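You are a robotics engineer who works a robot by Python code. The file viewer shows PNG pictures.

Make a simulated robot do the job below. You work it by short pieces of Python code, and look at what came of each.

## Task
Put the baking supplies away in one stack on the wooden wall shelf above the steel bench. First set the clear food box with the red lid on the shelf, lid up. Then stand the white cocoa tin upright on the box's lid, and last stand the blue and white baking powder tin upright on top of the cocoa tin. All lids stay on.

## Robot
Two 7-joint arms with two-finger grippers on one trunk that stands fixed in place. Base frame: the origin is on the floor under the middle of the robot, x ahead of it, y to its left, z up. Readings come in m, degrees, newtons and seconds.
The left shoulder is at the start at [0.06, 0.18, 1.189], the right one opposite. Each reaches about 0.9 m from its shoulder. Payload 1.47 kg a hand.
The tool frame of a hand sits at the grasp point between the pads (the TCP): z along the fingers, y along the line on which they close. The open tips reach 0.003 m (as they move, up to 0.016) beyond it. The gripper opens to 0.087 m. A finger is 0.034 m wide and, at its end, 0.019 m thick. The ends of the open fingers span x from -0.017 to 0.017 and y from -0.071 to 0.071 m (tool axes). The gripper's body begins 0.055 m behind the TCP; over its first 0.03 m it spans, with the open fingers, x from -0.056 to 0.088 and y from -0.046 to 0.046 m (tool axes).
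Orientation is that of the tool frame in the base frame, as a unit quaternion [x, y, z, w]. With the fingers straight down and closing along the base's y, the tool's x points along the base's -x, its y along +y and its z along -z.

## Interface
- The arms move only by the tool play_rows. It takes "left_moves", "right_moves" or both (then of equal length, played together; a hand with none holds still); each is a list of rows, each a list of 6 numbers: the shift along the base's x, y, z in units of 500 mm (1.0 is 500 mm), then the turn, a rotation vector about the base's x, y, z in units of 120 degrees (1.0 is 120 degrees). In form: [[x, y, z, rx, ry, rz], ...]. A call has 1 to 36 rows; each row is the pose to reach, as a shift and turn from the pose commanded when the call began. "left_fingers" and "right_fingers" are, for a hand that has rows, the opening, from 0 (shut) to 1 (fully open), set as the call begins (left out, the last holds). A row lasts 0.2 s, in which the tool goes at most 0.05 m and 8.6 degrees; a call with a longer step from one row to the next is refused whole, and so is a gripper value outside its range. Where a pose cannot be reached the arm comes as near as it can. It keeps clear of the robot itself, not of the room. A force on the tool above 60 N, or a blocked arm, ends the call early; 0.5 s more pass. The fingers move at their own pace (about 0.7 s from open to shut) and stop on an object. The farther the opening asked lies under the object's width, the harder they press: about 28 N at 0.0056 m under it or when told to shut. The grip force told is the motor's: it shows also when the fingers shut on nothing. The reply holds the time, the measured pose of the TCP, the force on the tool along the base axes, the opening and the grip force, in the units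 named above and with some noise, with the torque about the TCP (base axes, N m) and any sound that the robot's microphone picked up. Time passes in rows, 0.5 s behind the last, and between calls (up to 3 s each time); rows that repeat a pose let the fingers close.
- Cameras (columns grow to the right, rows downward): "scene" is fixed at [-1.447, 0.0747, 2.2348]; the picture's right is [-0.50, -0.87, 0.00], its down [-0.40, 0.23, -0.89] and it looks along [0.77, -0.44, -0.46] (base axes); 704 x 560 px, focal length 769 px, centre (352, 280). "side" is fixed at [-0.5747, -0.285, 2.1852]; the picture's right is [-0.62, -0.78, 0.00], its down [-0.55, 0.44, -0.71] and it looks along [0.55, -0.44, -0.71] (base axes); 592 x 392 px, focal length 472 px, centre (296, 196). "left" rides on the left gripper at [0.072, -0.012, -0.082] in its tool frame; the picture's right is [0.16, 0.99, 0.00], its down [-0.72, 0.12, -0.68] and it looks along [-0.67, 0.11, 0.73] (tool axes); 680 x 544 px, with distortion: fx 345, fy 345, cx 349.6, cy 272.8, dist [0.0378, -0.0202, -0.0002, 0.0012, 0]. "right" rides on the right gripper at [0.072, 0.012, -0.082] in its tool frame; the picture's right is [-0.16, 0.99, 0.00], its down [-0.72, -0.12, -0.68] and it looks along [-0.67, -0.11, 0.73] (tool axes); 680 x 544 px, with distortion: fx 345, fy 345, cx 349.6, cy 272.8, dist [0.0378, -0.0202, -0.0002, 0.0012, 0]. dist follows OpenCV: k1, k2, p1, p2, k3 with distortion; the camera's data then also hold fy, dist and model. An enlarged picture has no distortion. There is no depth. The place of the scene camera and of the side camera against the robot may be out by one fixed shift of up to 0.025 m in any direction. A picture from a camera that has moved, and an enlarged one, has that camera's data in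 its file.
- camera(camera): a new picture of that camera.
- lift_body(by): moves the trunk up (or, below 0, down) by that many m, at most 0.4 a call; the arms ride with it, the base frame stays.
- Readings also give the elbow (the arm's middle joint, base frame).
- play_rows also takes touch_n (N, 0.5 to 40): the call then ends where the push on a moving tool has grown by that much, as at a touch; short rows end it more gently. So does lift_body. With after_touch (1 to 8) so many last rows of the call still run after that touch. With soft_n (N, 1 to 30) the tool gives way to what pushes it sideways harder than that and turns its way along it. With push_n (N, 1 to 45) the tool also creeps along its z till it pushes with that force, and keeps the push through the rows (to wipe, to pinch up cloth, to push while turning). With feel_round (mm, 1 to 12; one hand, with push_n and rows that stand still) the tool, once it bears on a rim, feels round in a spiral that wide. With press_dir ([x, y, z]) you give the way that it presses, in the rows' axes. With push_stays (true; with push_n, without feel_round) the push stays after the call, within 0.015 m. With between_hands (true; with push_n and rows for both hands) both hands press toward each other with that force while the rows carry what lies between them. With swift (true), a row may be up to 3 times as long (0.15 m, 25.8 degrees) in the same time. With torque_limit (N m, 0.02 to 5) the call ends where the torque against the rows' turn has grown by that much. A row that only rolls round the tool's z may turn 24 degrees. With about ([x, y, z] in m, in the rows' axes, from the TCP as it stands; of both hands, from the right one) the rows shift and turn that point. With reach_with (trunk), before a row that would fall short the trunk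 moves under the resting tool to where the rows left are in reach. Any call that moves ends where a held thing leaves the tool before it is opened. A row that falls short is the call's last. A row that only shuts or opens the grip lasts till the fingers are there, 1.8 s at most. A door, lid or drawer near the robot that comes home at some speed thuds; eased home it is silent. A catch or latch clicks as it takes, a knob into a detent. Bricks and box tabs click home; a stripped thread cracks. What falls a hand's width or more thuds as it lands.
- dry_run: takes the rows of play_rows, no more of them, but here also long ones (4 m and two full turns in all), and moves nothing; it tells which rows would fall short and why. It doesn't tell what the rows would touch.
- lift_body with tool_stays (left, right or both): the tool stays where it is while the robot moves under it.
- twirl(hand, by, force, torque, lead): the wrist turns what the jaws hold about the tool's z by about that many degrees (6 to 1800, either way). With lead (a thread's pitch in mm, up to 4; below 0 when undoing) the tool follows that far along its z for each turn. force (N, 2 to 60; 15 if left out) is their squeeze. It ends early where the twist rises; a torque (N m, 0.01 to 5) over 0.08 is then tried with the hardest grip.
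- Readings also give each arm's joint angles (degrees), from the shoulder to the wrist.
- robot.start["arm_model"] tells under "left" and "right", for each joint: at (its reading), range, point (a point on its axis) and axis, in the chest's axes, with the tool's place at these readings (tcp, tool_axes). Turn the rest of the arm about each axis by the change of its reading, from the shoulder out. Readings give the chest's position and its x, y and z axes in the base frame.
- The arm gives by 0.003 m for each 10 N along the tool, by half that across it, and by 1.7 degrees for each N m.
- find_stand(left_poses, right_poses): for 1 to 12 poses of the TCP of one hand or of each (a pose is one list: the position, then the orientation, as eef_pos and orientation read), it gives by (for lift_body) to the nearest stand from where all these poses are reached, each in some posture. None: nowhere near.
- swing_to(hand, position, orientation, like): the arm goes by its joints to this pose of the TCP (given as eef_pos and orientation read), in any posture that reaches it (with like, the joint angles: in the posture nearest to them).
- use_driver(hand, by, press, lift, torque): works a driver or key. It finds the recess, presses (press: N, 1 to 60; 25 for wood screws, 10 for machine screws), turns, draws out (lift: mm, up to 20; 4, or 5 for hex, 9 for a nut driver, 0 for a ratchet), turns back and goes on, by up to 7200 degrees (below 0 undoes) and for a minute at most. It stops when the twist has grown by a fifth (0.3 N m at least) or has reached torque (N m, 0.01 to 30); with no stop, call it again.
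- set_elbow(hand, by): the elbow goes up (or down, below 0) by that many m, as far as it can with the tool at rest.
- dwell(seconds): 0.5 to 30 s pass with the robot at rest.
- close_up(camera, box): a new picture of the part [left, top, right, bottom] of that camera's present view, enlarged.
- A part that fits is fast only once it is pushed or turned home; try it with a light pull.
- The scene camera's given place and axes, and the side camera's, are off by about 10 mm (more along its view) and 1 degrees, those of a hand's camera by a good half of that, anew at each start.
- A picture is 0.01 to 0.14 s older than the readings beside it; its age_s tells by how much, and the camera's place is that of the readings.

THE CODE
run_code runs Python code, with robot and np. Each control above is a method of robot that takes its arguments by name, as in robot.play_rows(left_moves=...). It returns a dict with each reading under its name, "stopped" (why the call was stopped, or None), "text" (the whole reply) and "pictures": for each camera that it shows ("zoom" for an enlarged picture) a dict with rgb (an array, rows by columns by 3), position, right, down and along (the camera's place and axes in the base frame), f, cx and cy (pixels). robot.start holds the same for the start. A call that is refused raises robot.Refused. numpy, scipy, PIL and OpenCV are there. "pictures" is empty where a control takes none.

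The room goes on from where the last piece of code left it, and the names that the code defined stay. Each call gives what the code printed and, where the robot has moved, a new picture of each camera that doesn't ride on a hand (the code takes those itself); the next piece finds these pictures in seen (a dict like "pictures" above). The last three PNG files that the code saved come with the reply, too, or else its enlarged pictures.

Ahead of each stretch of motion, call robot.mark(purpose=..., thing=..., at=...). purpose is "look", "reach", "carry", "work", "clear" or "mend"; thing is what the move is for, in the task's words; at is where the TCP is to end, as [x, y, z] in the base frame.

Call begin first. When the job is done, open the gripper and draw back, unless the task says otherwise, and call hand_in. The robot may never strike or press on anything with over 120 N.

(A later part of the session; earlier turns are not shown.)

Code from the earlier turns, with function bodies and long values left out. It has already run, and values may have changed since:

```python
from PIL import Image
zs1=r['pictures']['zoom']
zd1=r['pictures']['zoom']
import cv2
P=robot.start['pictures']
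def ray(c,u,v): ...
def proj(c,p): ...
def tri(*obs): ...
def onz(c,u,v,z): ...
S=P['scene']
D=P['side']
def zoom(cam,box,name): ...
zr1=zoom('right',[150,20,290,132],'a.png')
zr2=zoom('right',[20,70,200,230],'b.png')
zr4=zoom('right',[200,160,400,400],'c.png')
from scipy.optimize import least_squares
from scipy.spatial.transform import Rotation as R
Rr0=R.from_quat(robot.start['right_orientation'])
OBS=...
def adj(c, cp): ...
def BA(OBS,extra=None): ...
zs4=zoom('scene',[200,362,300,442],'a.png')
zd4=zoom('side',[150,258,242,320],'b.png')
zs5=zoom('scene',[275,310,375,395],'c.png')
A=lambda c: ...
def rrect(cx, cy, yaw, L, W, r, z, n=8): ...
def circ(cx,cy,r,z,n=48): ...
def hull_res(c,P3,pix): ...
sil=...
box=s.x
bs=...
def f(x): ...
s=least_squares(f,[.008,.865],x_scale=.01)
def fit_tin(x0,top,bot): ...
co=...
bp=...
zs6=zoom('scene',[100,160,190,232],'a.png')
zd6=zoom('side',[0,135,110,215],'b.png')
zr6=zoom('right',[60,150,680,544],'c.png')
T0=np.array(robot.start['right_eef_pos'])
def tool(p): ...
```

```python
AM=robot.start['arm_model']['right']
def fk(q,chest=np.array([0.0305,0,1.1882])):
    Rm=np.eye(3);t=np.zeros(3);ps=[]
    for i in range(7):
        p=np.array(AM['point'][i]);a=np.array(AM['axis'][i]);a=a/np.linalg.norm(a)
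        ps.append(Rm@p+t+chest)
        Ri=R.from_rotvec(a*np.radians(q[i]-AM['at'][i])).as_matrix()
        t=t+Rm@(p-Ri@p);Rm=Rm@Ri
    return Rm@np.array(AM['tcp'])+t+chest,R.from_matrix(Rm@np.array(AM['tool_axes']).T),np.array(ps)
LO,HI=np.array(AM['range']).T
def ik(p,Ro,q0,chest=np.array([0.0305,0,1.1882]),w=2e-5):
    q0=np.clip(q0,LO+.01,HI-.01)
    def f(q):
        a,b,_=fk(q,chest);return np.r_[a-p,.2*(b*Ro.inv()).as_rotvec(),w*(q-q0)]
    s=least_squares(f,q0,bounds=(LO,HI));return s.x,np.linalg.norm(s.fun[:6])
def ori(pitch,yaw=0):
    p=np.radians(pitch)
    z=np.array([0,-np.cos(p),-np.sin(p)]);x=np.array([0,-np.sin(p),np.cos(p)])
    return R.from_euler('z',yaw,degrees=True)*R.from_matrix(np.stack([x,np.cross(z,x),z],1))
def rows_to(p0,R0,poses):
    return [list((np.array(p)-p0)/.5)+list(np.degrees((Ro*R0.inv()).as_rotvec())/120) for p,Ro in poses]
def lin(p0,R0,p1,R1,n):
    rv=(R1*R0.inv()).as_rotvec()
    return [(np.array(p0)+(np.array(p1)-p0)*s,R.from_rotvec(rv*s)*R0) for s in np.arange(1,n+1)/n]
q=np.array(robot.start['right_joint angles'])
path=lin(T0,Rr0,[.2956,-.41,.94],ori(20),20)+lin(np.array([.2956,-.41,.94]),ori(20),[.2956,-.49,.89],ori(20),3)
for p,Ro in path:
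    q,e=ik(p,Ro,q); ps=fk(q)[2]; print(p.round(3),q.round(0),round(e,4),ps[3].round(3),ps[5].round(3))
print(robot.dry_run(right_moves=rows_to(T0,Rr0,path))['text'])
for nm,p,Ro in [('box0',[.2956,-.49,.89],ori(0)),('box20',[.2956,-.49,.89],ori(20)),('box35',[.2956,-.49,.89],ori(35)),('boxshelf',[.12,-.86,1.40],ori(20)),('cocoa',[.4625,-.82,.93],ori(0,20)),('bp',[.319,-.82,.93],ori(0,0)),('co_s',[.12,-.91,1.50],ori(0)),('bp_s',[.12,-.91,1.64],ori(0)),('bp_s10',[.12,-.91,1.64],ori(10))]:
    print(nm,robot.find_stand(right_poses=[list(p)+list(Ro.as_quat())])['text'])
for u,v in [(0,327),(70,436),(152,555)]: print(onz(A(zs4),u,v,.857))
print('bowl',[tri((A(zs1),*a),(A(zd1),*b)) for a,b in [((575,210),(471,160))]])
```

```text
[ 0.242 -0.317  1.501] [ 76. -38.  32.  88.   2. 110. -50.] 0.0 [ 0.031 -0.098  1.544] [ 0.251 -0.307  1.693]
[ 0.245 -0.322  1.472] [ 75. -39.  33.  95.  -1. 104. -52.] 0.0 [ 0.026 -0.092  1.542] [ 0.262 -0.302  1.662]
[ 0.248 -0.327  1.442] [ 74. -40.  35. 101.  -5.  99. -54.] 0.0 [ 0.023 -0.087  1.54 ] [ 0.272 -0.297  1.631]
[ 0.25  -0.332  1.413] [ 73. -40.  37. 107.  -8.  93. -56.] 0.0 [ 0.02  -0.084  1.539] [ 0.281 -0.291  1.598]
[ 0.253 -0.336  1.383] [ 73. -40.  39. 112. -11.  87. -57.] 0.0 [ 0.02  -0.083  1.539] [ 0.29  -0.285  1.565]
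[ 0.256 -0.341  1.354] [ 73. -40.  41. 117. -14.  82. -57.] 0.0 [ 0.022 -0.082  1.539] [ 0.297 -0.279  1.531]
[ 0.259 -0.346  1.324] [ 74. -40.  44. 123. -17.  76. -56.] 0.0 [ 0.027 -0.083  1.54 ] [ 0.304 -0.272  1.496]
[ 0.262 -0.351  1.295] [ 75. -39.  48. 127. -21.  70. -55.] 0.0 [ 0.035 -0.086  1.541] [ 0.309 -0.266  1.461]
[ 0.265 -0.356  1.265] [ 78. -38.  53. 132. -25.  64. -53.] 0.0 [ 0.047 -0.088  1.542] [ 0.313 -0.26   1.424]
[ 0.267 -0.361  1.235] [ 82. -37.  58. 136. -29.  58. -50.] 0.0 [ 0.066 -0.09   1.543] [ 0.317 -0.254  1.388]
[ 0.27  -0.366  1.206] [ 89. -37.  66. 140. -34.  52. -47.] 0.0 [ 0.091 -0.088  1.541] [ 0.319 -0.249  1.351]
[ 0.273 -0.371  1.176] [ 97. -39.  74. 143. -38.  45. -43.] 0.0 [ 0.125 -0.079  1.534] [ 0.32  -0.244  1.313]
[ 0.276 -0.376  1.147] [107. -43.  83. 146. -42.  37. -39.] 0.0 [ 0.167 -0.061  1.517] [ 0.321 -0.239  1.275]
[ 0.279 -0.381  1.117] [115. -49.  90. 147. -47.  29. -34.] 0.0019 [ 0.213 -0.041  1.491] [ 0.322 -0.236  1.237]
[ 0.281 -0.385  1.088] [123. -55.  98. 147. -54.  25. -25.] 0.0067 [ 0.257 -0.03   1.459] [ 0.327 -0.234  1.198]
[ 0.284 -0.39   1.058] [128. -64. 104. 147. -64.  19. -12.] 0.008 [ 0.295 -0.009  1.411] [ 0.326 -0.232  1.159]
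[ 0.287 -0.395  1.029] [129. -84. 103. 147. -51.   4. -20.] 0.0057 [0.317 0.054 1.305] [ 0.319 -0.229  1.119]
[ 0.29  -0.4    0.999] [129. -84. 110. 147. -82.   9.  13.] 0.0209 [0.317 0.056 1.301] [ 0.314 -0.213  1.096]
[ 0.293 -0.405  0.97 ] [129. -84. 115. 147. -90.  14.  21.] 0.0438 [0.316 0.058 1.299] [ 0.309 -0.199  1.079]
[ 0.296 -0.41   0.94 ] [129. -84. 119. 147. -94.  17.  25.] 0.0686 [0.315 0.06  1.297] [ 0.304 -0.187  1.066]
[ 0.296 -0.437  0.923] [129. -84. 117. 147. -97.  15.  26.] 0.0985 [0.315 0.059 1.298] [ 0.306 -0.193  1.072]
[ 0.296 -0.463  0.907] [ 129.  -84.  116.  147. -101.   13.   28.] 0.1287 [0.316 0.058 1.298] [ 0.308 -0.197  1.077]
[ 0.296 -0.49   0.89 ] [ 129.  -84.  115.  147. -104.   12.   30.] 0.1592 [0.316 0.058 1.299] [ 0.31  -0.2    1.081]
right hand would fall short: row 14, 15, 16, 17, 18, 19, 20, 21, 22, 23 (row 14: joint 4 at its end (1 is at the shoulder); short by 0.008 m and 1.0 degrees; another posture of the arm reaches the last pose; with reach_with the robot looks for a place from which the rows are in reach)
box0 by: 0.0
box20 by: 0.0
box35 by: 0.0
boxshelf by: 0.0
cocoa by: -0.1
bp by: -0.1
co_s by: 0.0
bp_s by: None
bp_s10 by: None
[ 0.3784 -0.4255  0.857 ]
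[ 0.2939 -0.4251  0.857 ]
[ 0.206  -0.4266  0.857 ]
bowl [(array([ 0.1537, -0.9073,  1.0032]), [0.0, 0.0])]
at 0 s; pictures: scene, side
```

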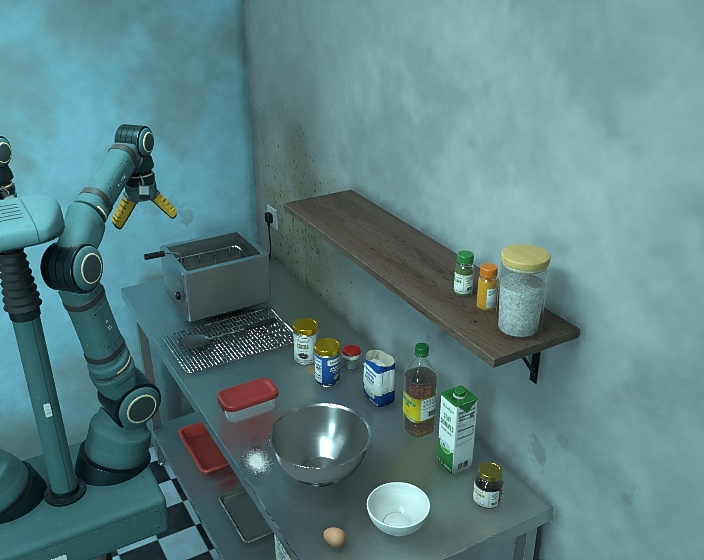

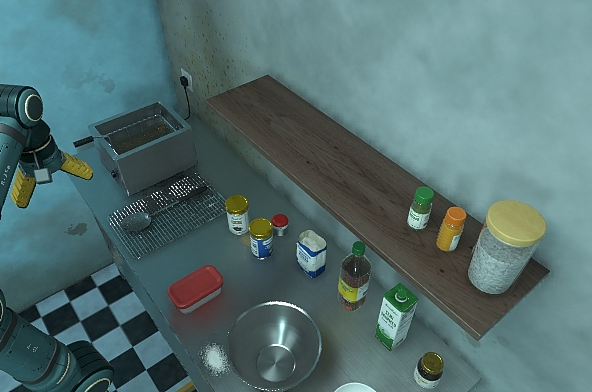

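```python
rng=np.random.default_rng(0)
def CH(dz): return np.array([0.0305,0,1.1882+dz])
def sols(p,Ro,dz,n=60):
    out=[]
    for i in range(n):
        q,e=ik(np.array(p),Ro,rng.uniform(LO,HI),CH(dz),w=1e-6)
        if e<5e-4: out.append(q)
    return out
def show(nm,p,Ro,dz,n=40):
    o=sols(p,Ro,dz,n); print(nm,dz,len(o)); o.sort(key=lambda q:(np.sign(q[5]),q[0])); last=None
    for q in o:
        if last is None or np.abs(q-last).max()>25:
            print('   ',q.round(0),'elbow',fk(q,CH(dz))[2][3].round(2),'margin',np.minimum(q-LO,HI-q).min().round(0)); last=q
np.set_printoptions(suppress=True,linewidth=160)
show('box20',[.2956,-.49,.89],ori(20),0)
show('boxshelf',[.15,-.86,1.40],ori(20),0)
show('cocoa',[.4625,-.82,.93],ori(0,20),-.1)
show('bp_s',[.12,-.90,1.63],ori(0),.04)
# bowl rim
rim=[(zs1,[(222,462),(260,396),(330,362),(400,355),(480,375),(530,412),(548,460)]),(S,[(271,444),(320,484),(371,444)]),(D,[(227,345),(275,301),(322,345),(275,391)])]
def f(x): return np.concatenate([hull_res(A(c),circ(*x),p)*769/c['f'] for c,p in rim])
s=least_squares(f,[0.03,-.65,.13,.97],x_scale=.01); print('bowl',s.x.round(3),np.abs(s.fun).max())
print('rack',[onz(A(zr4),u,v,.87) for u,v in[(12,105),(358,55),(408,235),(112,270)]])
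```

```text
box20 0 28
    [-31. 118. -70. 132.  15. -15. -71.] elbow [0.35 0.01 1.06] margin 0.0
    [  -7.   78.  -47.  132.   61.  -53. -143.] elbow [ 0.42 -0.18  1.24] margin 15.0
    [  21.   60.  -19.  132.   56.  -82. -162.] elbow [ 0.37 -0.35  1.28] margin 10.0
    [  63.   61.   22.  132.   39. -111.  172.] elbow [ 0.23 -0.5   1.22] margin 0.0
    [ 112.  118.   70.  132.  -36. -113.   85.] elbow [-0.03 -0.4   0.91] margin 0.0
    [ -21.   97.  -60.  132. -124.   31.   56.] elbow [ 0.41 -0.07  1.16] margin 15.0
    [  20.   61.  -21.  132. -123.   80.   19.] elbow [ 0.37 -0.35  1.28] margin 15.0
    [  46.   58.    5.  132. -132.  100.    4.] elbow [ 0.29 -0.45  1.26] margin 15.0
    [111. 115.  69. 132. 147. 115. -92.] elbow [-0.02 -0.42  0.92] margin 0.0
boxshelf 0 33
    [-91. -79. -14.  82.   2. -92.  13.] elbow [ 0.07 -0.54  1.17] margin 5.0
    [-59. -61. -48.  82.  42. -78.  48.] elbow [-0.07 -0.51  1.28] margin 23.0
    [ -52.   -4. -124.   82.  104.  -18.   71.] elbow [ 0.05 -0.36  1.51] margin 23.0
    [-39. -35. -72.  82.  69. -52.  68.] elbow [-0.07 -0.43  1.42] margin 49.0
    [   5.   17.  -92.   82. -134.   -9.  -28.] elbow [ 0.16 -0.34  1.5 ] margin 30.0
    [   5.   14.  -87.   82. -161.   -7.   -5.] elbow [ 0.14 -0.34  1.5 ] margin 3.0
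    [   5.   19.  -93.   82. -128.  -10.  -33.] elbow [ 0.17 -0.34  1.5 ] margin 36.0
    [ 14.   6. -70.  82. 134.  -9.  51.] elbow [ 0.1  -0.35  1.51] margin 30.0
    [ 44.   3. -35.  82. 117. -13.  64.] elbow [ 0.08 -0.35  1.51] margin 47.0
    [ 73.   3.  -4.  82. 112. -14.  67.] elbow [ 0.07 -0.35  1.51] margin 52.0
    [108.  71. 147.  82.  25. -87.  34.] elbow [-0.02 -0.53  1.21] margin 0.0
    [ -72.   -3. -147.   82.  -72.   16. -110.] elbow [ 0.06 -0.36  1.51] margin 0.0
    [ -32.  -18.  -87.   82.  -95.   33. -106.] elbow [-0.01 -0.38  1.48] margin 60.0
    [  5.  15. -89.  82.  29.   8. 166.] elbow [ 0.15 -0.34  1.5 ] margin 6.0
    [   6.   12.  -85.   82.    4.    7. -172.] elbow [ 0.14 -0.34  1.51] margin 0.0
    [  12.   35. -108.   82.   90.   28.  129.] elbow [ 0.25 -0.36  1.45] margin 39.0
    [  21.    5.  -60.   82.  -54.   11. -122.] elbow [ 0.09 -0.35  1.51] margin 50.0
    [  24.   52. -123.   82.  108.   48.  134.] elbow [ 0.3  -0.39  1.37] margin 24.0
    [  43.    3.  -36.   82.  -63.   13. -116.] elbow [ 0.08 -0.35  1.51] margin 56.0
    [ 112.    3.   38.   82.  -73.   16. -110.] elbow [ 0.06 -0.36  1.51] margin 17.0
cocoa -0.1 29
    [ -88.  -81. -100.   78.  -17.  -59.  105.] elbow [ 0.08 -0.54  1.01] margin 3.0
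    [  20.   76.  -73.   78.   35.  -40. -147.] elbow [ 0.38 -0.35  1.11] margin 25.0
    [  27.  114. -127.   78.   13.  -19.  -67.] elbow [ 0.35 -0.3   0.91] margin 4.0
    [  30.   60.  -44.   78.   28.  -51. -172.] elbow [ 0.33 -0.41  1.17] margin 0.0
    [ 44.  53. -19.  78.  20. -57. 172.] elbow [ 0.28 -0.46  1.19] margin 0.0
    [ 74.  56.  32.  78.   4. -63. 142.] elbow [ 0.17 -0.52  1.15] margin 30.0
    [ 80. 118. 136.  78. -35. -39.  55.] elbow [ 0.14 -0.43  0.84] margin 0.0
    [  18.   88.  -89.   78. -145.   33.   50.] elbow [ 0.4  -0.32  1.05] margin 19.0
    [  26.   65.  -54.   78. -150.   48.   15.] elbow [ 0.35 -0.39  1.16] margin 14.0
    [  53.   52.   -4.   78. -164.   60.  -17.] elbow [ 0.24 -0.48  1.19] margin 0.0
    [ 92.  80.  78.  78. 164.  60. -73.] elbow [ 0.09 -0.54  1.02] margin 0.0
bp_s 0.04 33
    [ -62.  -13. -126.   50.  108.  -21.   52.] elbow [ 0.04 -0.4   1.52] margin 21.0
    [  36.   16.  -69.   50. -143.  -13.  -17.] elbow [ 0.13 -0.39  1.52] margin 21.0
    [  55.   50. -144.   50.  -47.  -52.  -23.] elbow [ 0.19 -0.48  1.39] margin 3.0
    [ 58.  10. -30.  50. 164. -12.  20.] elbow [ 0.09 -0.39  1.53] margin 0.0
    [105.  51. 147.  50.  25. -60.  26.] elbow [ 0.01 -0.51  1.38] margin 0.0
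    [105.  10.  34.  50. 120. -17.  47.] elbow [ 0.06 -0.39  1.53] margin 24.0
    [105.  51. 146.  50.  25. -60.  26.] elbow [ 0.01 -0.51  1.38] margin 1.0
    [123.  15.  64.  50. 101. -23.  53.] elbow [ 0.03 -0.4   1.52] margin 6.0
    [-125.  -51.   35.   50.  134.   52.  157.] elbow [ 0.19 -0.48  1.39] margin 4.0
    [-125.  -10.  145.   50.  -11.   12. -163.] elbow [ 0.1  -0.39  1.53] margin 2.0
    [ -75.  -10. -147.   50.  -60.   17. -133.] elbow [ 0.06 -0.39  1.53] margin 0.0
    [ -64.  -44.  -51.   50. -137.   53. -142.] elbow [-0.02 -0.49  1.41] margin 27.0
    [ -53.  -18. -103.   50.  -88.   27. -126.] elbow [ 0.02 -0.41  1.51] margin 44.0
    [ 35.  17. -72.  50.  42.  14. 160.] elbow [ 0.13 -0.39  1.52] margin 12.0
    [  52.   11.  -40.   50.   -6.   12. -167.] elbow [ 0.1  -0.39  1.53] margin 5.0
    [  74.    9.   -8.   50.  -35.   13. -147.] elbow [ 0.08 -0.39  1.53] margin 25.0
    [ 127.   18.   75.   50.  -87.   26. -126.] elbow [ 0.02 -0.41  1.51] margin 2.0
    [ 128.   28.  101.   50. -108.   38. -129.] elbow [-0.01 -0.44  1.48] margin 1.0
bowl [-0.031 -0.617  0.136  0.956] 9.684244650157561
rack [array([ 0.5513, -0.8404,  0.87  ]), array([ 0.5515, -0.4547,  0.87  ]), array([ 0.8052, -0.451 ,  0.87  ]), array([ 0.8037, -0.8439,  0.87  ])]
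at 0 s; pictures: none, as the robot has not moved
```

```python
from scipy.interpolate import CubicSpline, PchipInterpolator
from scipy.spatial.transform import Slerp
def curve(keys,vmax=.04,amax=7.,ease=True,nmin=2):
    # keys: list of (p,Rot); smooth path through them, resampled into rows
    ps=np.array([k[0] for k in keys],float); R0=keys[0][1]
    rv=np.array([(k[1]*R0.inv()).as_rotvec() for k in keys])
    d=np.maximum(np.linalg.norm(np.diff(ps,axis=0),axis=1)/vmax,np.degrees(np.linalg.norm(np.diff(rv,axis=0),axis=1))/amax)
    t=np.r_[0,np.cumsum(d)]
    fp=PchipInterpolator(t,ps);fr=PchipInterpolator(t,rv)
    tt=np.linspace(0,t[-1],600);pp=fp(tt);RR=R.from_rotvec(fr(tt))
    ds=np.maximum(np.linalg.norm(np.diff(pp,axis=0),axis=1)/vmax,np.degrees((RR[1:]*RR[:-1].inv()).magnitude())/amax)
    s=np.r_[0,np.cumsum(ds)]
    n=max(nmin,int(np.ceil(s[-1])))
    while True:
        i=np.arange(n); w=np.minimum(1,np.minimum(i+1,n-i)/3.) if ease else np.ones(n)
        if w.sum()>=s[-1]: break
        n+=1
    ti=np.interp(np.cumsum(w)/w.sum()*s[-1],s,tt)
    return [(fp(a),R.from_rotvec(fr(a))*R0) for a in ti]
def sim(path,q,dz=0,every=2):
    for i,(p,Ro) in enumerate(path):
        q,e=ik(p,Ro,q,CH(dz)); ps=fk(q,CH(dz))[2]
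        if i%every==0 or i==len(path)-1 or e>5e-4: print(i+1,p.round(3),q.round(0),round(e,4),'elb',ps[3].round(2),'wr',ps[5].round(2))
    return q
def mix(Ra,Rb,s): return R.from_rotvec((Rb*Ra.inv()).as_rotvec()*s)*Ra
q0=np.array(robot.start['right_joint angles'])
keys=[(T0,Rr0),([.34,-.50,1.28],mix(Rr0,ori(20),.55)),([.335,-.48,1.06],ori(22)),([.2956,-.42,.92],ori(15))]
path=curve(keys); print(len(path))
q=sim(path,q0)
path2=lin(path[-1][0],path[-1][1],[.2956,-.485,.887],ori(15),3)
q=sim(path2,q)
print(robot.dry_run(right_moves=rows_to(T0,Rr0,path+path2))['text'])
path3=curve([path2[-1],([.29,-.50,.98],ori(15)),([.24,-.58,1.35],ori(15)),([.2,-.68,1.45],ori(15)),([.18,-.855,1.42],ori(15))])
q=sim(path3,q)
```

```text
23
1 [ 0.244 -0.321  1.524] [ 78. -36.  32.  82.   4. 114. -47.] 0.0 elb [ 0.04 -0.11  1.55] wr [ 0.25 -0.32  1.72]
3 [ 0.269 -0.368  1.485] [ 79. -31.  37.  86.  -4. 105. -52.] 0.0 elb [ 0.05 -0.14  1.55] wr [ 0.29 -0.35  1.68]
5 [ 0.297 -0.421  1.435] [ 82. -25.  44.  91. -15.  94. -56.] 0.0 elb [ 0.07 -0.17  1.55] wr [ 0.33 -0.38  1.62]
7 [ 0.321 -0.466  1.379] [ 85. -19.  53.  97. -28.  84. -56.] 0.0 elb [ 0.08 -0.21  1.55] wr [ 0.37 -0.39  1.55]
9 [ 0.337 -0.494  1.321] [ 89. -13.  60. 105. -43.  75. -53.] 0.0 elb [ 0.09 -0.24  1.55] wr [ 0.39 -0.39  1.48]
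11 [ 0.34  -0.5    1.263] [ 91.  -7.  68. 116. -60.  71. -45.] 0.0 elb [ 0.1  -0.27  1.54] wr [ 0.39 -0.38  1.4 ]
13 [ 0.34  -0.498  1.212] [ 89.   3.  70. 125. -80.  76. -36.] 0.0 elb [ 0.1  -0.33  1.52] wr [ 0.38 -0.35  1.33]
15 [ 0.339 -0.493  1.162] [ 81.  14.  66. 134. -98.  85. -31.] 0.0 elb [ 0.11 -0.39  1.48] wr [ 0.36 -0.33  1.26]
17 [ 0.336 -0.485  1.096] [  72.   29.   54.  140. -116.   98.  -27.] 0.0 elb [ 0.15 -0.45  1.42] wr [ 0.34 -0.31  1.18]
19 [ 0.329 -0.469  1.02 ] [  65.   45.   41.  141. -128.  112.  -19.] 0.0 elb [ 0.2  -0.49  1.33] wr [ 0.33 -0.29  1.08]
21 [ 0.308 -0.438  0.953] [  49.   56.   20.  139. -125.  115.    0.] 0.0 elb [ 0.28 -0.46  1.27] wr [ 0.31 -0.25  1.01]
23 [ 0.296 -0.42   0.92 ] [  42.   62.   13.  137. -122.  115.   10.] 0.0 elb [ 0.32 -0.44  1.24] wr [ 0.3  -0.23  0.97]
1 [ 0.296 -0.442  0.909] [  44.   62.   10.  135. -126.  112.    8.] 0.0 elb [ 0.31 -0.44  1.24] wr [ 0.3  -0.26  0.96]
3 [ 0.296 -0.485  0.887] [  46.   62.    6.  130. -132.  107.    5.] 0.0 elb [ 0.3  -0.45  1.24] wr [ 0.3  -0.3   0.94]
every row is in reach
1 [ 0.295 -0.487  0.9  ] [  46.   59.    6.  132. -132.  106.    5.] 0.0 elb [ 0.29 -0.46  1.25] wr [ 0.29 -0.3   0.95]
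3 [ 0.291 -0.497  0.963] [  46.   48.    8.  139. -130.  104.    1.] 0.0 elb [ 0.27 -0.45  1.32] wr [ 0.29 -0.31  1.01]
5 [ 0.285 -0.51   1.039] [  46.   32.   10.  145. -129.   97.   -6.] 0.0 elb [ 0.22 -0.43  1.4 ] wr [ 0.28 -0.32  1.09]
7 [ 0.277 -0.522  1.115] [  45.   16.   11.  147. -125.   87.  -16.] 0.0029 elb [ 0.16 -0.38  1.48] wr [ 0.28 -0.34  1.16]
8 [ 0.273 -0.528  1.153] [  44.    7.   10.  147. -123.   82.  -22.] 0.0033 elb [ 0.12 -0.35  1.5 ] wr [ 0.28 -0.34  1.2 ]
9 [ 0.268 -0.535  1.19 ] [  44.   -1.   10.  147. -122.   76.  -28.] 0.0 elb [ 0.09 -0.32  1.52] wr [ 0.27 -0.35  1.24]
11 [ 0.257 -0.551  1.265] [  44.  -14.    9.  142. -116.   65.  -43.] 0.0 elb [ 0.03 -0.27  1.54] wr [ 0.26 -0.37  1.31]
13 [ 0.243 -0.575  1.337] [  45.  -22.    7.  134. -110.   57.  -59.] 0.0 elb [-0.01 -0.23  1.54] wr [ 0.24 -0.39  1.39]
15 [ 0.224 -0.611  1.402] [  45.  -25.    3.  124. -103.   49.  -74.] 0.0 elb [-0.02 -0.21  1.54] wr [ 0.22 -0.43  1.45]
17 [ 0.203 -0.668  1.448] [ 46. -23.  -3. 112. -98.  41. -86.] 0.0 elb [-0.02 -0.23  1.54] wr [ 0.2  -0.48  1.5 ]
19 [ 0.189 -0.744  1.448] [ 48. -15. -11. 101. -96.  31. -89.] 0.0 elb [ 0.02 -0.27  1.54] wr [ 0.19 -0.56  1.5 ]
21 [ 0.181 -0.819  1.434] [ 51.  -4. -17.  88. -92.  22. -91.] 0.0 elb [ 0.06 -0.32  1.53] wr [ 0.18 -0.63  1.48]
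23 [ 0.18  -0.855  1.42 ] [ 54.   2. -19.  82. -88.  17. -93.] 0.0 elb [ 0.08 -0.35  1.51] wr [ 0.18 -0.67  1.47]
at 0 s; pictures: scene, side
```

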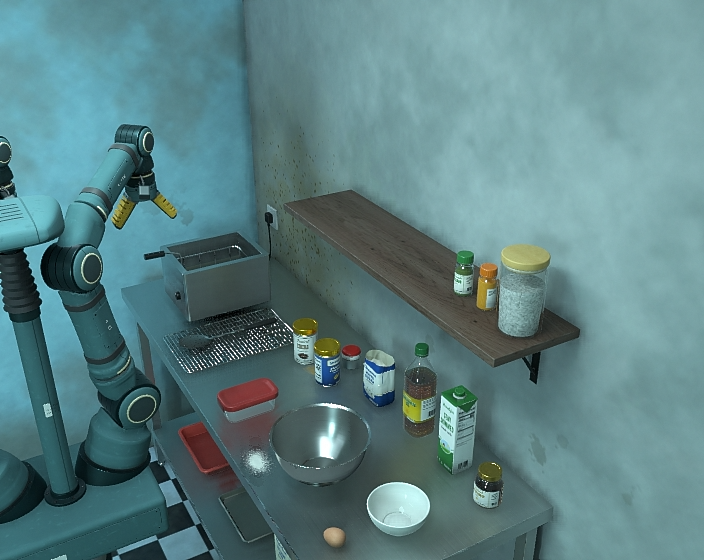

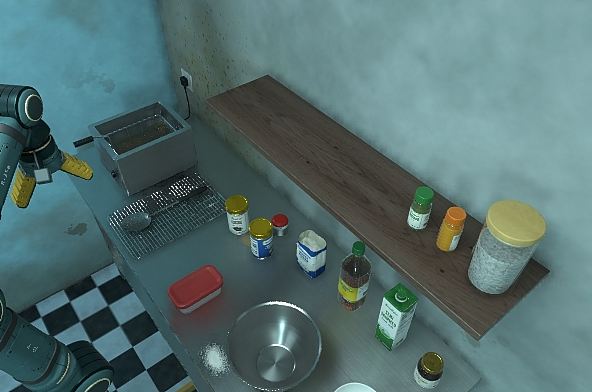

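```python
cmd=[T0.copy(),Rr0]
LOG=[]
def report(r):
    Ro=R.from_quat(r['right_orientation']); z=Ro.apply([0,0,1.]); y=Ro.apply([0,1.,0])
    print('stopped',r['stopped'],'| t',r['clock'],'pos',r['right_eef_pos'],'pitch %.1f yaw %.1f roll %.1f'%(np.degrees(np.arcsin(-z[2])),np.degrees(np.arctan2(z[0],-z[1])),np.degrees(np.arcsin(y[2]))))
    print(' F',r['right_ft_force'],'M',r['right_moment'],'open',r['right_opening'],'grip',r['right_grip_force'])
    print(' q',r['right_joint angles'],'elbow',r['right_elbow'],'chest',r['chest position'],r['trunk travel left (down, up)'])
    for l in r['text'].split('\n'):
        if not l.startswith(('left_','right_','clock','trunk','chest')): print(' *',l)
    LOG.append(r)
def play(path,fingers=None,**kw):
    a=dict(right_moves=rows_to(cmd[0],cmd[1],path),**kw)
    if fingers is not None: a['right_fingers']=fingers
    r=robot.play_rows(**a)
    if r['stopped']: cmd[0]=np.array(r['right_eef_pos']);cmd[1]=R.from_quat(r['right_orientation'])
    else: cmd[0]=np.array(path[-1][0],float);cmd[1]=path[-1][1]
    report(r); return r
def here(): return (cmd[0].copy(),cmd[1])
def cam(c,name=None):
    z=robot.camera(camera=c)['pictures'][c]; z['cam']=c
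    if name: Image.fromarray(z['rgb']).save(name)
    return z
def zoom(c,box,name):
    z=robot.close_up(camera=c,box=[int(b) for b in box])['pictures']['zoom']; z['cam']=c; Image.fromarray(z['rgb']).save(name); return z
def zoom_at(c,p,w,name):
    C={'scene':S,'side':D}[c]; u,v=proj(A(C),np.array(p,float))[0]; H,W=C['rgb'].shape[:2]; h=w*H/W
    u=np.clip(u,w/2,W-w/2);v=np.clip(v,h/2,H-h/2)
    return zoom(c,[u-w/2,v-h/2,u+w/2,v+h/2],name)
path=curve([here(),([.34,-.50,1.28],mix(Rr0,ori(20),.55)),([.33,-.48,1.07],ori(23))])
print(robot.dry_run(right_moves=rows_to(*cmd,path))['text'])
robot.mark(purpose='reach',thing='clear food box with the red lid',at=[.2956,-.485,.887])
r=play(path,.75)
h1=cam('right','a.png')
zs7=zoom_at('scene',cmd[0]+[0,.06,.03],150,'b.png')
zd7=zoom_at('side',cmd[0]+[0,.06,.03],150,'c.png')
```

```text
every row is in reach
stopped None | t 4.1 pos [0.3302, -0.4808, 1.0682] pitch 22.8 yaw -0.0 roll 0.2
 F [0.1, 0.2, 0.5] M [0.01, 0.04, -0.01] open 0.0661 grip 3.4
 q [69.4, 34.1, 48.9, 141.9, -121.1, 102.8, -24.2] elbow [0.1677, -0.467, 1.3891] chest [0.0292, -0.0002, 1.1881] [-0.188, 0.042]
 * right joints allow a turn about the tool's z of: [200.0, -150.0]
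at 4 s; pictures: scene, side, a.png, b.png, c.png
```

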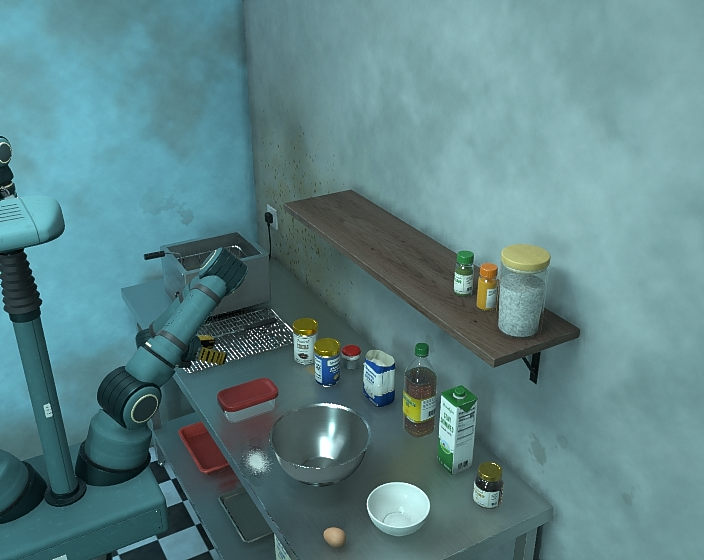

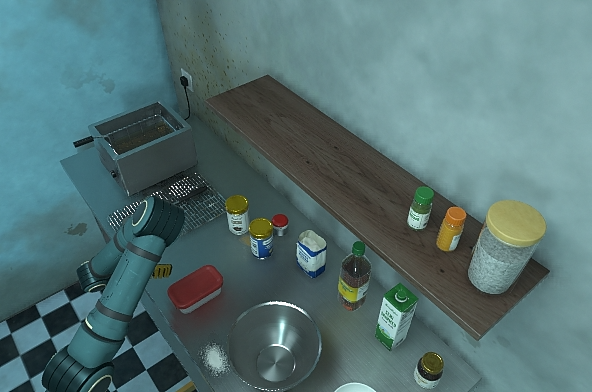

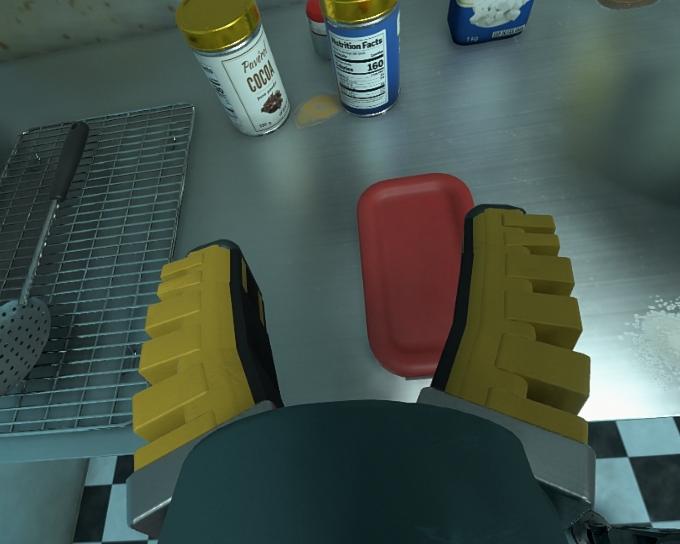

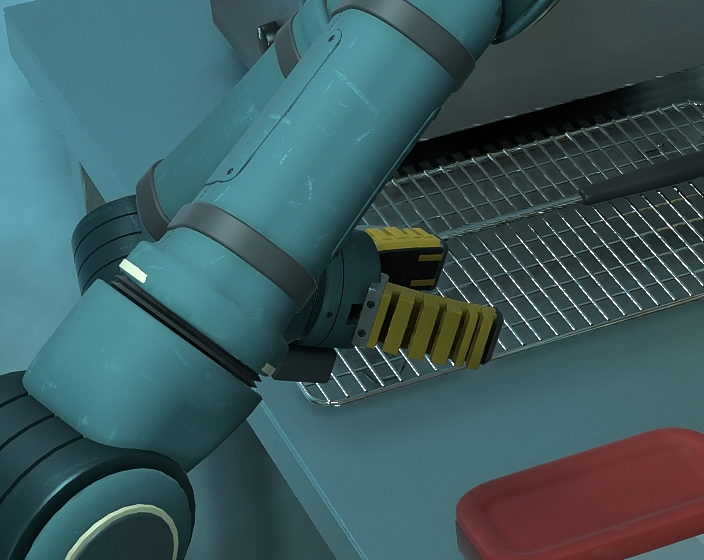

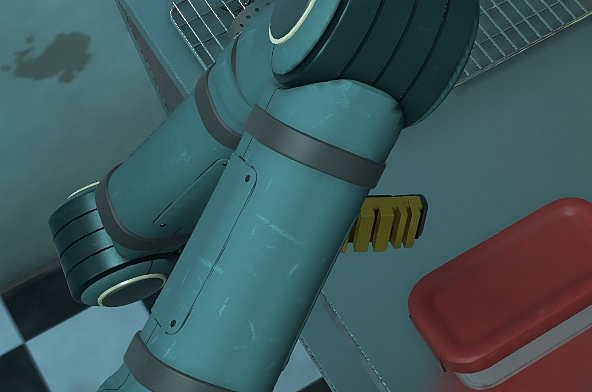

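```python
def tool_plane(c,r,u,v,x=.017):
    Ro=R.from_quat(r['right_orientation']);p=np.array(r['right_eef_pos'])
    o,d=ray(A(c),u,v);o=Ro.inv().apply(o-p);d=Ro.inv().apply(d);return (o+d*(x-o[0])/d[0]).round(4)
r1=r
for u,v in [(431,387),(452,330),(461,270),(465,215),(475,206),(524,208)]: print('R',tool_plane(h1,r1,u,v,.015))
for u,v in [(270,400),(250,345),(243,295),(241,255),(232,241),(190,250)]: print('L',tool_plane(h1,r1,u,v,.015))
for u,v in [(440,383),(537,222),(560,212),(263,396),(178,268),(160,263)]: print('open',tool_plane(P['right'],robot.start,u,v,.015))
zr7=zoom('right',[160,0,420,170],'a.png')
zr8=zoom('right',[300,160,540,400],'b.png')
zs8=zoom('scene',[165,320,240,380],'c.png')
```

```text
R [ 0.015   0.018  -0.0538]
R [ 0.015   0.0242 -0.0421]
R [ 0.015   0.0299 -0.0255]
R [ 0.015   0.0361 -0.0042]
R [ 0.015   0.0397 -0.0005]
R [ 0.015   0.0513 -0.0046]
L [ 0.015  -0.0115 -0.0537]
L [ 0.015  -0.0181 -0.0407]
L [ 0.015  -0.0232 -0.0252]
L [ 0.015  -0.0275 -0.0089]
L [ 0.015  -0.032  -0.0015]
L [ 0.015  -0.0447 -0.0033]
open [ 0.015   0.0185 -0.0496]
open [ 0.015   0.0519 -0.0064]
open [ 0.015   0.0588 -0.0034]
open [ 0.015  -0.0149 -0.0493]
open [ 0.015  -0.0481 -0.007 ]
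open [ 0.015  -0.055  -0.0036]
at 4 s; pictures: a.png, b.png, c.png
```

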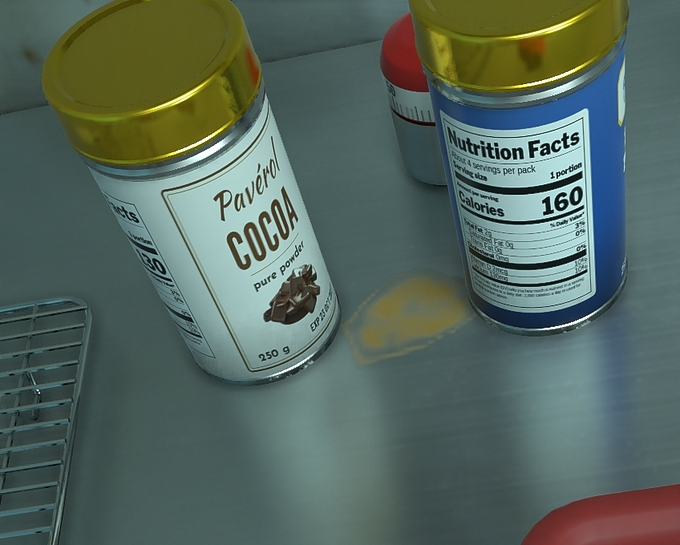

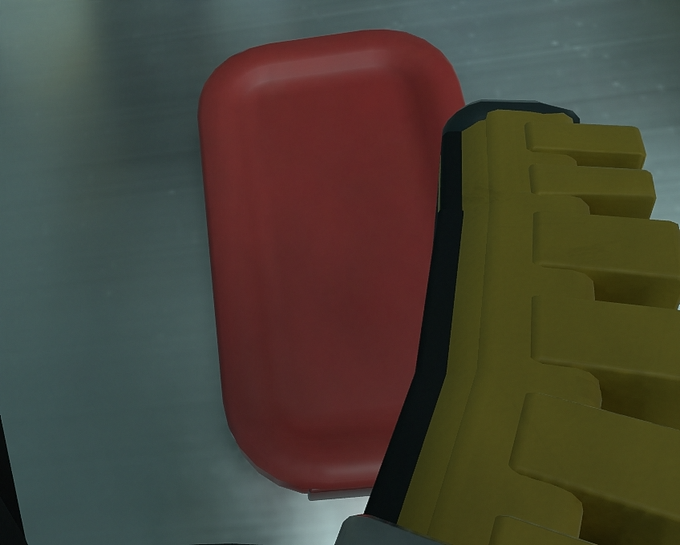

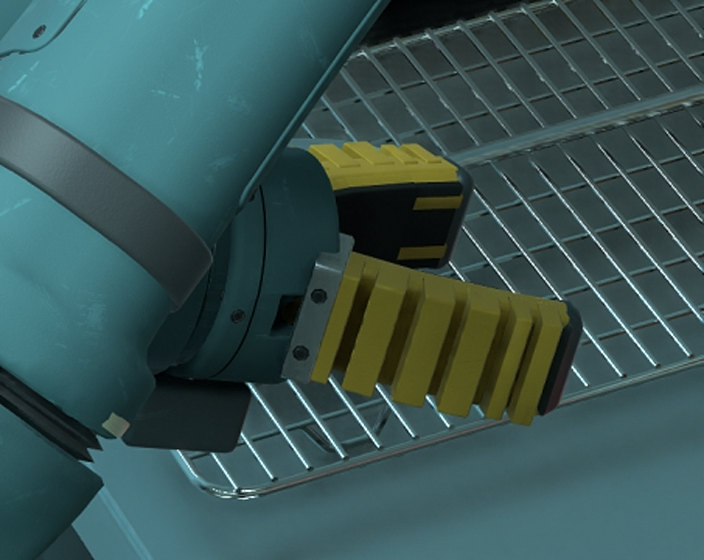

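```python
OBS['cocoa'].append((zr7,136,45))
OBS['co_tr']=[(zs5,271,180),(zr7,270,121),(zr2,343,353)]
OBS['co_br']=[(zs5,276,339),(zr7,335,322),(zr2,418,288)]
OBS['co_c']=[(zs5,203,241),(zr7,273,237),(zr2,420,339),(zd1,276,112)]
OBS['160']=[(zs5,306,382),(zr7,562,203),(zr2,323,125)]
OBS['tab']=[(zr8,308,492),(zr1,592,294),(zs4,122,252),(zd4,116,233)]
OBS['rackc']=[(zr7,87,302),(zr4,14,105)]
# finger features, in pairs that mirror each other
OBS['f1a']=[(zs8,352,252),(h1,587,418)]
OBS.pop('f1a')
OBS['tp']=[(zs6,178,526),(zd6,136,346),(zr6,524,175)]
OBS['tm']=[(zs6,553,452),(zd6,428,220),(zr6,130,228)]
def extra(pts,cp_):
    a=Rr0.inv().apply(pts['tp']-T0);b=Rr0.inv().apply(pts['tm']-T0)
    return [(a[0]-b[0])/.001,(a[1]+b[1])/.001,(a[2]-b[2])/.001,(a[0]-.013)/.003,(a[2]+.002)/.003]
cp,pts=BA(OBS,extra)
sil['r2']=(zr8,[(198,110),(208,78),(235,54),(300,39),(385,29),(425,41),(455,75),(210,260),(225,415),(245,458),(285,487)])
def fit_box(sil,x0):
    def f(x):
        cx,cy,yaw,L,W,r,z,h=x
        P3=np.vstack([rrect(cx,cy,yaw,L-.004,W-.004,r-.002,z),rrect(cx,cy,yaw,L,W,r,z-.002),rrect(cx,cy,yaw,L,W,r,z-h)])
        return np.concatenate([hull_res(A(c),P3,p) for c,p in sil.values()])
    s=least_squares(f,x0,x_scale=.01); print(s.x.round(4),np.degrees(s.x[2]),np.abs(s.fun).max()); return s.x
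box=fit_box(sil,box)
def f(x):
    d,z=x
    P3=rrect(box[0],box[1],box[2],box[3]-2*d,box[4]-2*d,box[5]-d*.7,z)
    return np.concatenate([hull_res(A(c),P3,p) for c,p in bs])
s=least_squares(f,[.008,.865],x_scale=.01); print(s.x.round(4),np.abs(s.fun).max())
co_top=[(zs5,[(140,98),(220,52),(305,95),(222,139),(165,66),(280,64)]),(zr2,[(293,410),(310,450),(350,481),(395,491)]),(zr7,[(42,75),(55,30)])]
co_bot=[(zs5,[(153,325),(180,352),(225,362),(270,353)]),(zr2,[(430,280),(470,289),(505,320),(518,355)]),(zr7,[(205,373),(250,387),(300,372),(335,340)])]
bp_top=[(zs5,[(280,233),(365,184),(454,232),(366,282),(305,198),(428,198)]),(zr2,[(106,155),(130,212),(180,254),(240,271)])]
bp_bot=[(zs5,[(290,465),(320,496),(370,508),(420,498),(453,465)]),(zr2,[(290,42),(340,57),(380,100),(393,145)]),(zr7,[(475,310),(530,336),(590,322),(625,285)])]
co=fit_tin(co,co_top,co_bot);bp=fit_tin(bp,bp_top,bp_bot)
for u,v in [(0,327),(70,436),(152,555)]: print(onz(A(zs4),u,v,.857))
for u,v in [(600,421),(679,416),(0,462),(130,453)]: print(onz(A(h1),u,v,.857))
```

```text
cost 49.61954015357084 187 108
scene [-0.0218  0.001  -0.0208] [0.01 0.04 0.38]
side [-0.0153  0.006  -0.0072] [-0.56  0.14  0.14]
right [-0.0012  0.0014 -0.0066] [0.26 0.4  0.57]
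left [-0.0005  0.0015 -0.001 ] [-0.16 -0.07 -0.09]
cocoa [ 0.4519 -0.8193  0.9879] [0.0017 0.0029 0.0021] [[-1.2, -3.6], [-0.9, -1.5], [-0.5, 3.9], [2.2, 0.5]]
bp [ 0.3092 -0.8222  0.984 ] [0.0015 0.003  0.003 ] [[-0.3, 0.2], [0.1, 0.3], [-0.2, 0.3]]
timer [ 0.3493 -0.9304  0.9075] [0.0064 0.005  0.0065] [[0.4, -0.1], [-0.4, 0.1]]
fry [ 0.8543 -0.5657  1.0485] [0.0059 0.0033 0.0045] [[-1.1, 0.5], [0.4, -0.5], [-0.1, -0.4], [-0.1, 0.1]]
handle [ 0.9813 -0.4721  1.0866] [0.0123 0.0037 0.0075] [[0.6, 0.4], [-0.5, 0.4], [-0.1, 0.6]]
benchc [ 1.2576 -0.4312  0.8457] [0.0189 0.0047 0.0117] [[0.8, 0.2], [0.7, 0.3]]
sff [ 0.5508 -0.8109  1.3638] [0.0028 0.0031 0.002 ] [[-0.3, -1.3], [-0.0, 0.1], [-0.1, -0.2]]
sfb [ 0.5478 -1.0471  1.3639] [0.0048 0.0043 0.0023] [[-0.8, -0.4], [0.6, 0.1]]
snf [-0.4489 -0.811   1.3641] [0.0037 0.004  0.0022] [[0.2, 0.0], [-0.1, 0.0]]
snb [-0.4506 -1.051   1.3644] [0.0042 0.0051 0.0023] [[2.0, -0.3], [-1.2, 0.5]]
stain [ 1.3422 -0.3735  0.3551] [0.0299 0.006  0.0313] [[-0.1, -1.6], [-0.1, -0.8], [0.5, -0.4]]
hole [ 0.6879 -0.8117  0.88  ] [0.0043 0.0039 0.0047] [[-0.3, -0.6], [0.9, 1.1], [0.2, 0.5]]
ladle [ 0.6877 -0.5273  0.8845] [0.0043 0.0027 0.0049] [[0.3, -0.6], [0.7, -0.2], [0.8, -0.2], [0.1, -0.0]]
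green [-0.1884 -0.9289  1.4691] [0.0045 0.0043 0.0032] [[-0.7, 0.5], [0.4, -0.3]]
orange [-0.2685 -0.9333  1.4692] [0.0043 0.0044 0.003 ] [[-0.4, 0.3], [0.2, -0.2]]
jar [-0.3787 -0.9337  1.5468] [0.0044 0.0045 0.0027] [[-0.9, 0.8], [0.5, -0.4]]
oil [-0.028  -0.9322  1.1282] [0.0042 0.0044 0.0044] [[-0.4, 0.2], [0.2, -0.1]]
tcp [ 0.2371 -0.3117  1.5262] [0.0028 0.0015 0.0023] [[-1.1, -0.7], [0.3, -1.1]]
bowl [0.9552 0.5183 0.1107] [0.0302 0.0283 0.0589] [[0.0, -0.1], [-0.0, 0.1]]
co_tr [ 0.4158 -0.8282  0.9482] [0.0015 0.0031 0.0024] [[2.0, 4.2], [-0.4, -0.6], [1.2, -0.6]]
co_br [ 0.4195 -0.8292  0.8472] [0.0017 0.0036 0.0035] [[1.3, 15.9], [-1.0, -1.9], [2.8, -1.4]]
co_c [ 0.4245 -0.7969  0.9198] [0.0016 0.0031 0.0027] [[6.1, 2.3], [-0.9, -0.6], [1.6, -2.9], [-0.9, -0.3]]
160 [ 0.3005 -0.7813  0.9213] [0.001  0.0032 0.0028] [[-6.1, -7.8], [-0.6, 1.3], [-5.7, -1.4]]
tab [ 0.3127 -0.4615  0.9151] [0.0008 0.0016 0.0026] [[0.5, 0.3], [-3.1, 6.4], [-0.3, 1.9], [-0.3, 2.8]]
rackc [ 0.5333 -0.8262  0.8841] [0.003  0.0046 0.0038] [[0.0, -0.0], [0.0, 0.0]]
tp [ 0.2302 -0.2541  1.5293] [0.002  0.0008 0.002 ] [[0.7, 0.3], [1.0, 1.2], [0.0, 0.1]]
tm [ 0.2305 -0.3697  1.5289] [0.0019 0.0007 0.0019] [[2.0, -2.8], [-2.1, -0.2], [-0.0, -0.1]]
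[ 0.2876 -0.5474 -0.0103  0.1693  0.0971  0.0274  0.9215  0.016 ] -0.5928408655996187 3.1304535310962365
[0.0132 0.8552] 1.9814282682286546
[ 0.452  -0.8199  0.0402  0.985   0.0385  0.8548] 12.881681183726762
[ 0.309  -0.8224  0.041   0.9813  0.0392  0.8545] 2.021024641779377
[ 0.3676 -0.4229  0.857 ]
[ 0.2832 -0.4221  0.857 ]
[ 0.1953 -0.4231  0.857 ]
[ 0.1703 -0.4239  0.857 ]
[ 0.1151 -0.4232  0.857 ]
[ 0.6896 -0.4289  0.857 ]
[ 0.5596 -0.4278  0.857 ]
at 4 s; pictures: none, as the robot has not moved
```

```python
for k in ('co_tr','co_br','co_c','160'): OBS.pop(k)
OBS['cocoa']=OBS['cocoa'][:3]
def extra(pts,cp_):
    a=Rr0.inv().apply(pts['tp']-T0);b=Rr0.inv().apply(pts['tm']-T0)
    out=[(a[0]-b[0])/.001,(a[1]+b[1])/.001,(a[2]-b[2])/.001,(a[0]-.013)/.003,(a[2]+.002)/.003]
    # mirrored finger features in hand pictures
    for c,rr,pa,pb in MIR:
        Ro=R.from_quat(rr['right_orientation']);p=np.array(rr['right_eef_pos'])
        cc=adj(c,cp_)
        o,d1=ray(cc,*pa);_,d2=ray(cc,*pb)
        o=Ro.inv().apply(o-p);d1=Ro.inv().apply(d1);d2=Ro.inv().apply(d2)*[1,-1,1];o2=o*[1,-1,1]
        # both on the same plane x
        x=.015
        a=o+d1*(x-o[0])/d1[0];b=o2+d2*(x-o2[0])/d2[0]
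        out+=[(a[1]-b[1])/.0015,(a[2]-b[2])/.001]
    return out
MIR=[(h1,r1,(554,216),(161,266)),(h1,r1,(586,418),(135,451)),(P['right'],robot.start,(637,238),(98,304))]
cp,pts=BA(OBS,extra)
box=fit_box(sil,box)
co_top=co_top[:2]
co=fit_tin(co,co_top,co_bot);bp=fit_tin(bp,bp_top,bp_bot)
for c,rr,pa,pb in MIR: print(tool_plane(c,rr,*pa,.015),tool_plane(c,rr,*pb,.015))
Ro=R.from_quat(r1['right_orientation']);p=np.array(r1['right_eef_pos'])
print('cam in tool',Ro.inv().apply(h1['position']-p),Rr0.inv().apply(P['right']['position']-T0))
for u,v in [(236,451),(251,388),(128,444),(282,380),(531,425),(562,316)]:
    o,d=ray(A(zs8),u,v);o=Ro.inv().apply(o-p);d=Ro.inv().apply(d)
    print([(o+d*(y-o[1])/d[1]).round(3) for y in(0.0,.01,.02,.04,.055)])
def overlay(c,curves,name,scale=1):
    im=np.ascontiguousarray(c['rgb']).copy()
    for P3 in curves:
        q=proj(A(c),P3); cv2.polylines(im,[np.round(q*16).astype(np.int32)],True,(0,255,0),1,cv2.LINE_AA,4)
    Image.fromarray(im).save(name)
overlay(zr7,[circ(co[0],co[1],co[2],co[3]),circ(co[0],co[1],co[4],co[5]),circ(bp[0],bp[1],bp[2],bp[3]),circ(bp[0],bp[1],bp[4],bp[5])],'a.png')
```

```text
cost 19.487419361109705 165 96
scene [-0.0167  0.009  -0.0167] [ 0.29 -0.1   0.25]
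side [-0.0114  0.0115 -0.0069] [-0.26  0.01  0.08]
right [-0.0021 -0.0009 -0.0071] [-0.03  0.42  0.31]
left [-0.0007  0.002  -0.0013] [-0.24 -0.12 -0.19]
cocoa [ 0.4534 -0.8214  0.9868] [0.0025 0.004  0.0052] [[0.3, -0.3], [-0.0, -0.2], [0.2, -0.3]]
bp [ 0.3115 -0.8238  0.9859] [0.0016 0.0038 0.0049] [[-0.1, 0.5], [-0.2, -0.4], [-0.1, -0.0]]
timer [ 0.3491 -0.9301  0.9126] [0.0064 0.0059 0.008 ] [[0.5, -0.1], [-0.4, 0.2]]
fry [ 0.8551 -0.5656  1.0518] [0.0067 0.0032 0.0057] [[-1.1, 0.4], [0.4, -0.6], [-0.2, -0.5], [-0.1, 0.2]]
handle [ 0.9833 -0.4718  1.089 ] [0.013  0.0035 0.0082] [[0.5, 0.4], [-0.5, 0.4], [-0.2, 0.5]]
benchc [ 1.2608 -0.4309  0.849 ] [0.0194 0.0044 0.0125] [[0.6, 0.2], [0.5, 0.2]]
sff [ 0.5515 -0.8109  1.3661] [0.0033 0.0041 0.0026] [[0.1, -1.2], [-0.3, -0.1], [-0.0, -0.4]]
sfb [ 0.5498 -1.0474  1.3662] [0.0047 0.0057 0.0028] [[-0.2, -0.0], [0.2, -0.0]]
snf [-0.4499 -0.8106  1.3661] [0.0054 0.0049 0.0027] [[-0.1, -0.5], [0.1, 0.1]]
snb [-0.4508 -1.0498  1.3666] [0.0056 0.0066 0.0028] [[1.9, -0.2], [-1.2, 0.4]]
stain [ 1.3402 -0.3736  0.3648] [0.03   0.0059 0.0316] [[-0.1, -1.4], [-0.1, -1.2], [0.4, -0.1]]
hole [ 0.6905 -0.8125  0.8834] [0.005  0.0045 0.0068] [[-0.3, -0.6], [0.8, 0.8], [0.2, 0.4]]
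ladle [ 0.6895 -0.5283  0.8868] [0.0048 0.0026 0.0066] [[0.3, -0.4], [0.7, -0.3], [0.9, -0.2], [0.0, -0.0]]
green [-0.1904 -0.9273  1.4715] [0.0049 0.0058 0.0033] [[-0.5, 0.3], [0.3, -0.2]]
orange [-0.2703 -0.9318  1.4713] [0.0051 0.0058 0.0031] [[-0.3, 0.2], [0.2, -0.1]]
jar [-0.3804 -0.9321  1.5483] [0.0055 0.006  0.0027] [[-0.9, 0.8], [0.5, -0.4]]
oil [-0.0288 -0.9316  1.1321] [0.0045 0.0055 0.0054] [[-0.3, 0.1], [0.2, -0.1]]
tcp [ 0.2364 -0.3122  1.5254] [0.003  0.0015 0.0024] [[-1.3, -0.5], [0.1, -1.5]]
bowl [0.961  0.519  0.1038] [0.0302 0.0285 0.058 ] [[-0.0, 0.0], [0.0, -0.0]]
tab [ 0.3129 -0.4623  0.9175] [0.0007 0.0015 0.0046] [[0.4, -0.2], [-1.0, 3.2], [-2.6, 2.0], [-1.8, 2.6]]
rackc [ 0.5404 -0.8351  0.8765] [0.004  0.006  0.0054] [[-0.6, 0.2], [-0.5, -0.8]]
tp [ 0.2282 -0.2548  1.5285] [0.0018 0.0008 0.0019] [[1.2, 1.5], [2.1, 1.2], [0.1, 0.2]]
tm [ 0.2286 -0.3699  1.5288] [0.0018 0.0008 0.0018] [[1.6, -2.0], [-2.6, -0.2], [0.0, -0.1]]
[ 0.289  -0.549  -0.0075  0.1691  0.0965  0.0274  0.9232  0.0166] -0.42977030968192387 5.129872272365105
[ 0.4557 -0.8221  0.0403  0.984   0.0386  0.8547] 4.300429690406077
[ 0.3116 -0.8237  0.041   0.9836  0.0392  0.856 ] 4.109253055470731
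[ 0.015   0.0594 -0.0066] [ 0.015  -0.0579 -0.0054]
[ 0.015   0.0413 -0.0617] [ 0.015  -0.0396 -0.0615]
[ 0.015   0.0734 -0.0149] [ 0.015  -0.074  -0.0154]
cam in tool [ 0.07193432  0.01264783 -0.08283469] [ 0.07342225  0.01105318 -0.0801    ]
[array([-0.065,  0.   , -0.06 ]), array([-0.06 ,  0.01 , -0.065]), array([-0.055,  0.02 , -0.071]), array([-0.044,  0.04 , -0.081]), array([-0.037,  0.055, -0.089])]
[array([-0.044,  0.   , -0.062]), array([-0.039,  0.01 , -0.067]), array([-0.034,  0.02 , -0.072]), array([-0.024,  0.04 , -0.082]), array([-0.016,  0.055, -0.09 ])]
[array([-0.065,  0.   , -0.095]), array([-0.06,  0.01, -0.1 ]), array([-0.055,  0.02 , -0.105]), array([-0.045,  0.04 , -0.115]), array([-0.037,  0.055, -0.122])]
[array([-0.04 ,  0.   , -0.053]), array([-0.035,  0.01 , -0.058]), array([-0.03 ,  0.02 , -0.063]), array([-0.02 ,  0.04 , -0.074]), array([-0.013,  0.055, -0.082])]
[array([-0.049,  0.   ,  0.033]), array([-0.044,  0.01 ,  0.027]), array([-0.039,  0.02 ,  0.021]), array([-0.029,  0.04 ,  0.01 ]), array([-0.022,  0.055,  0.001])]
[array([-0.011,  0.   ,  0.031]), array([-0.007,  0.01 ,  0.026]), array([-0.002,  0.02 ,  0.02 ]), array([0.008, 0.04 , 0.008]), array([ 0.015,  0.055, -0.   ])]
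at 4 s; pictures: a.png
```

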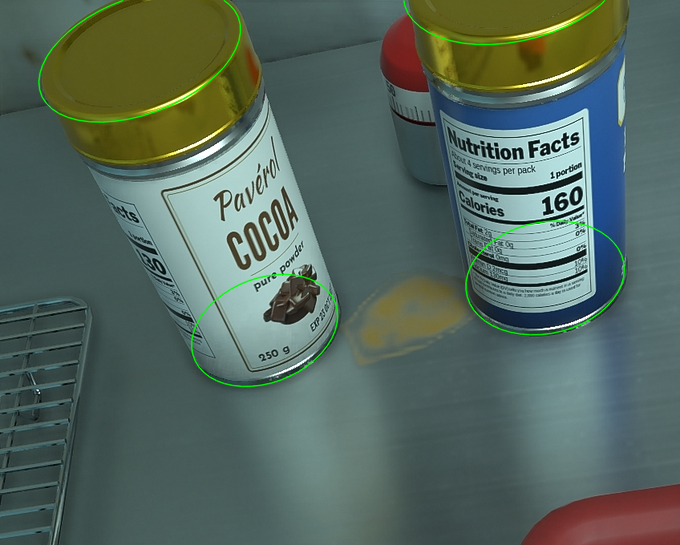

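```python
path=curve([here(),([.30,-.437,.96],ori(17)),([.289,-.43,.897],ori(15))])
print(robot.dry_run(right_moves=rows_to(*cmd,path+[(np.array([.289,-.497,.881]),ori(15))]))['text'])
robot.mark(purpose='reach',thing='clear food box with the red lid',at=[.289,-.497,.881])
r2=r=play(path,1.0)
h2=cam('right','a.png')
zr9=zoom('right',[200,60,520,340],'b.png')
zs9=zoom_at('scene',cmd[0]+[0,-.03,.0],130,'c.png')
```

```text
every row is in reach
stopped None | t 5.9 pos [0.2877, -0.4299, 0.8961] pitch 14.9 yaw 0.3 roll 0.2
 F [0.5, -0.1, 0.0] M [-0.02, -0.01, 0.01] open 0.087 grip 0.1
 q [39.6, 64.6, 6.4, 134.8, -123.0, 111.0, 12.5] elbow [0.3312, -0.4238, 1.2296] chest [0.03, -0.0011, 1.1886] [-0.188, 0.042]
 * right joints allow a turn about the tool's z of: [160.0, -200.0]
at 6 s; pictures: scene, side, a.png, b.png, c.png
```

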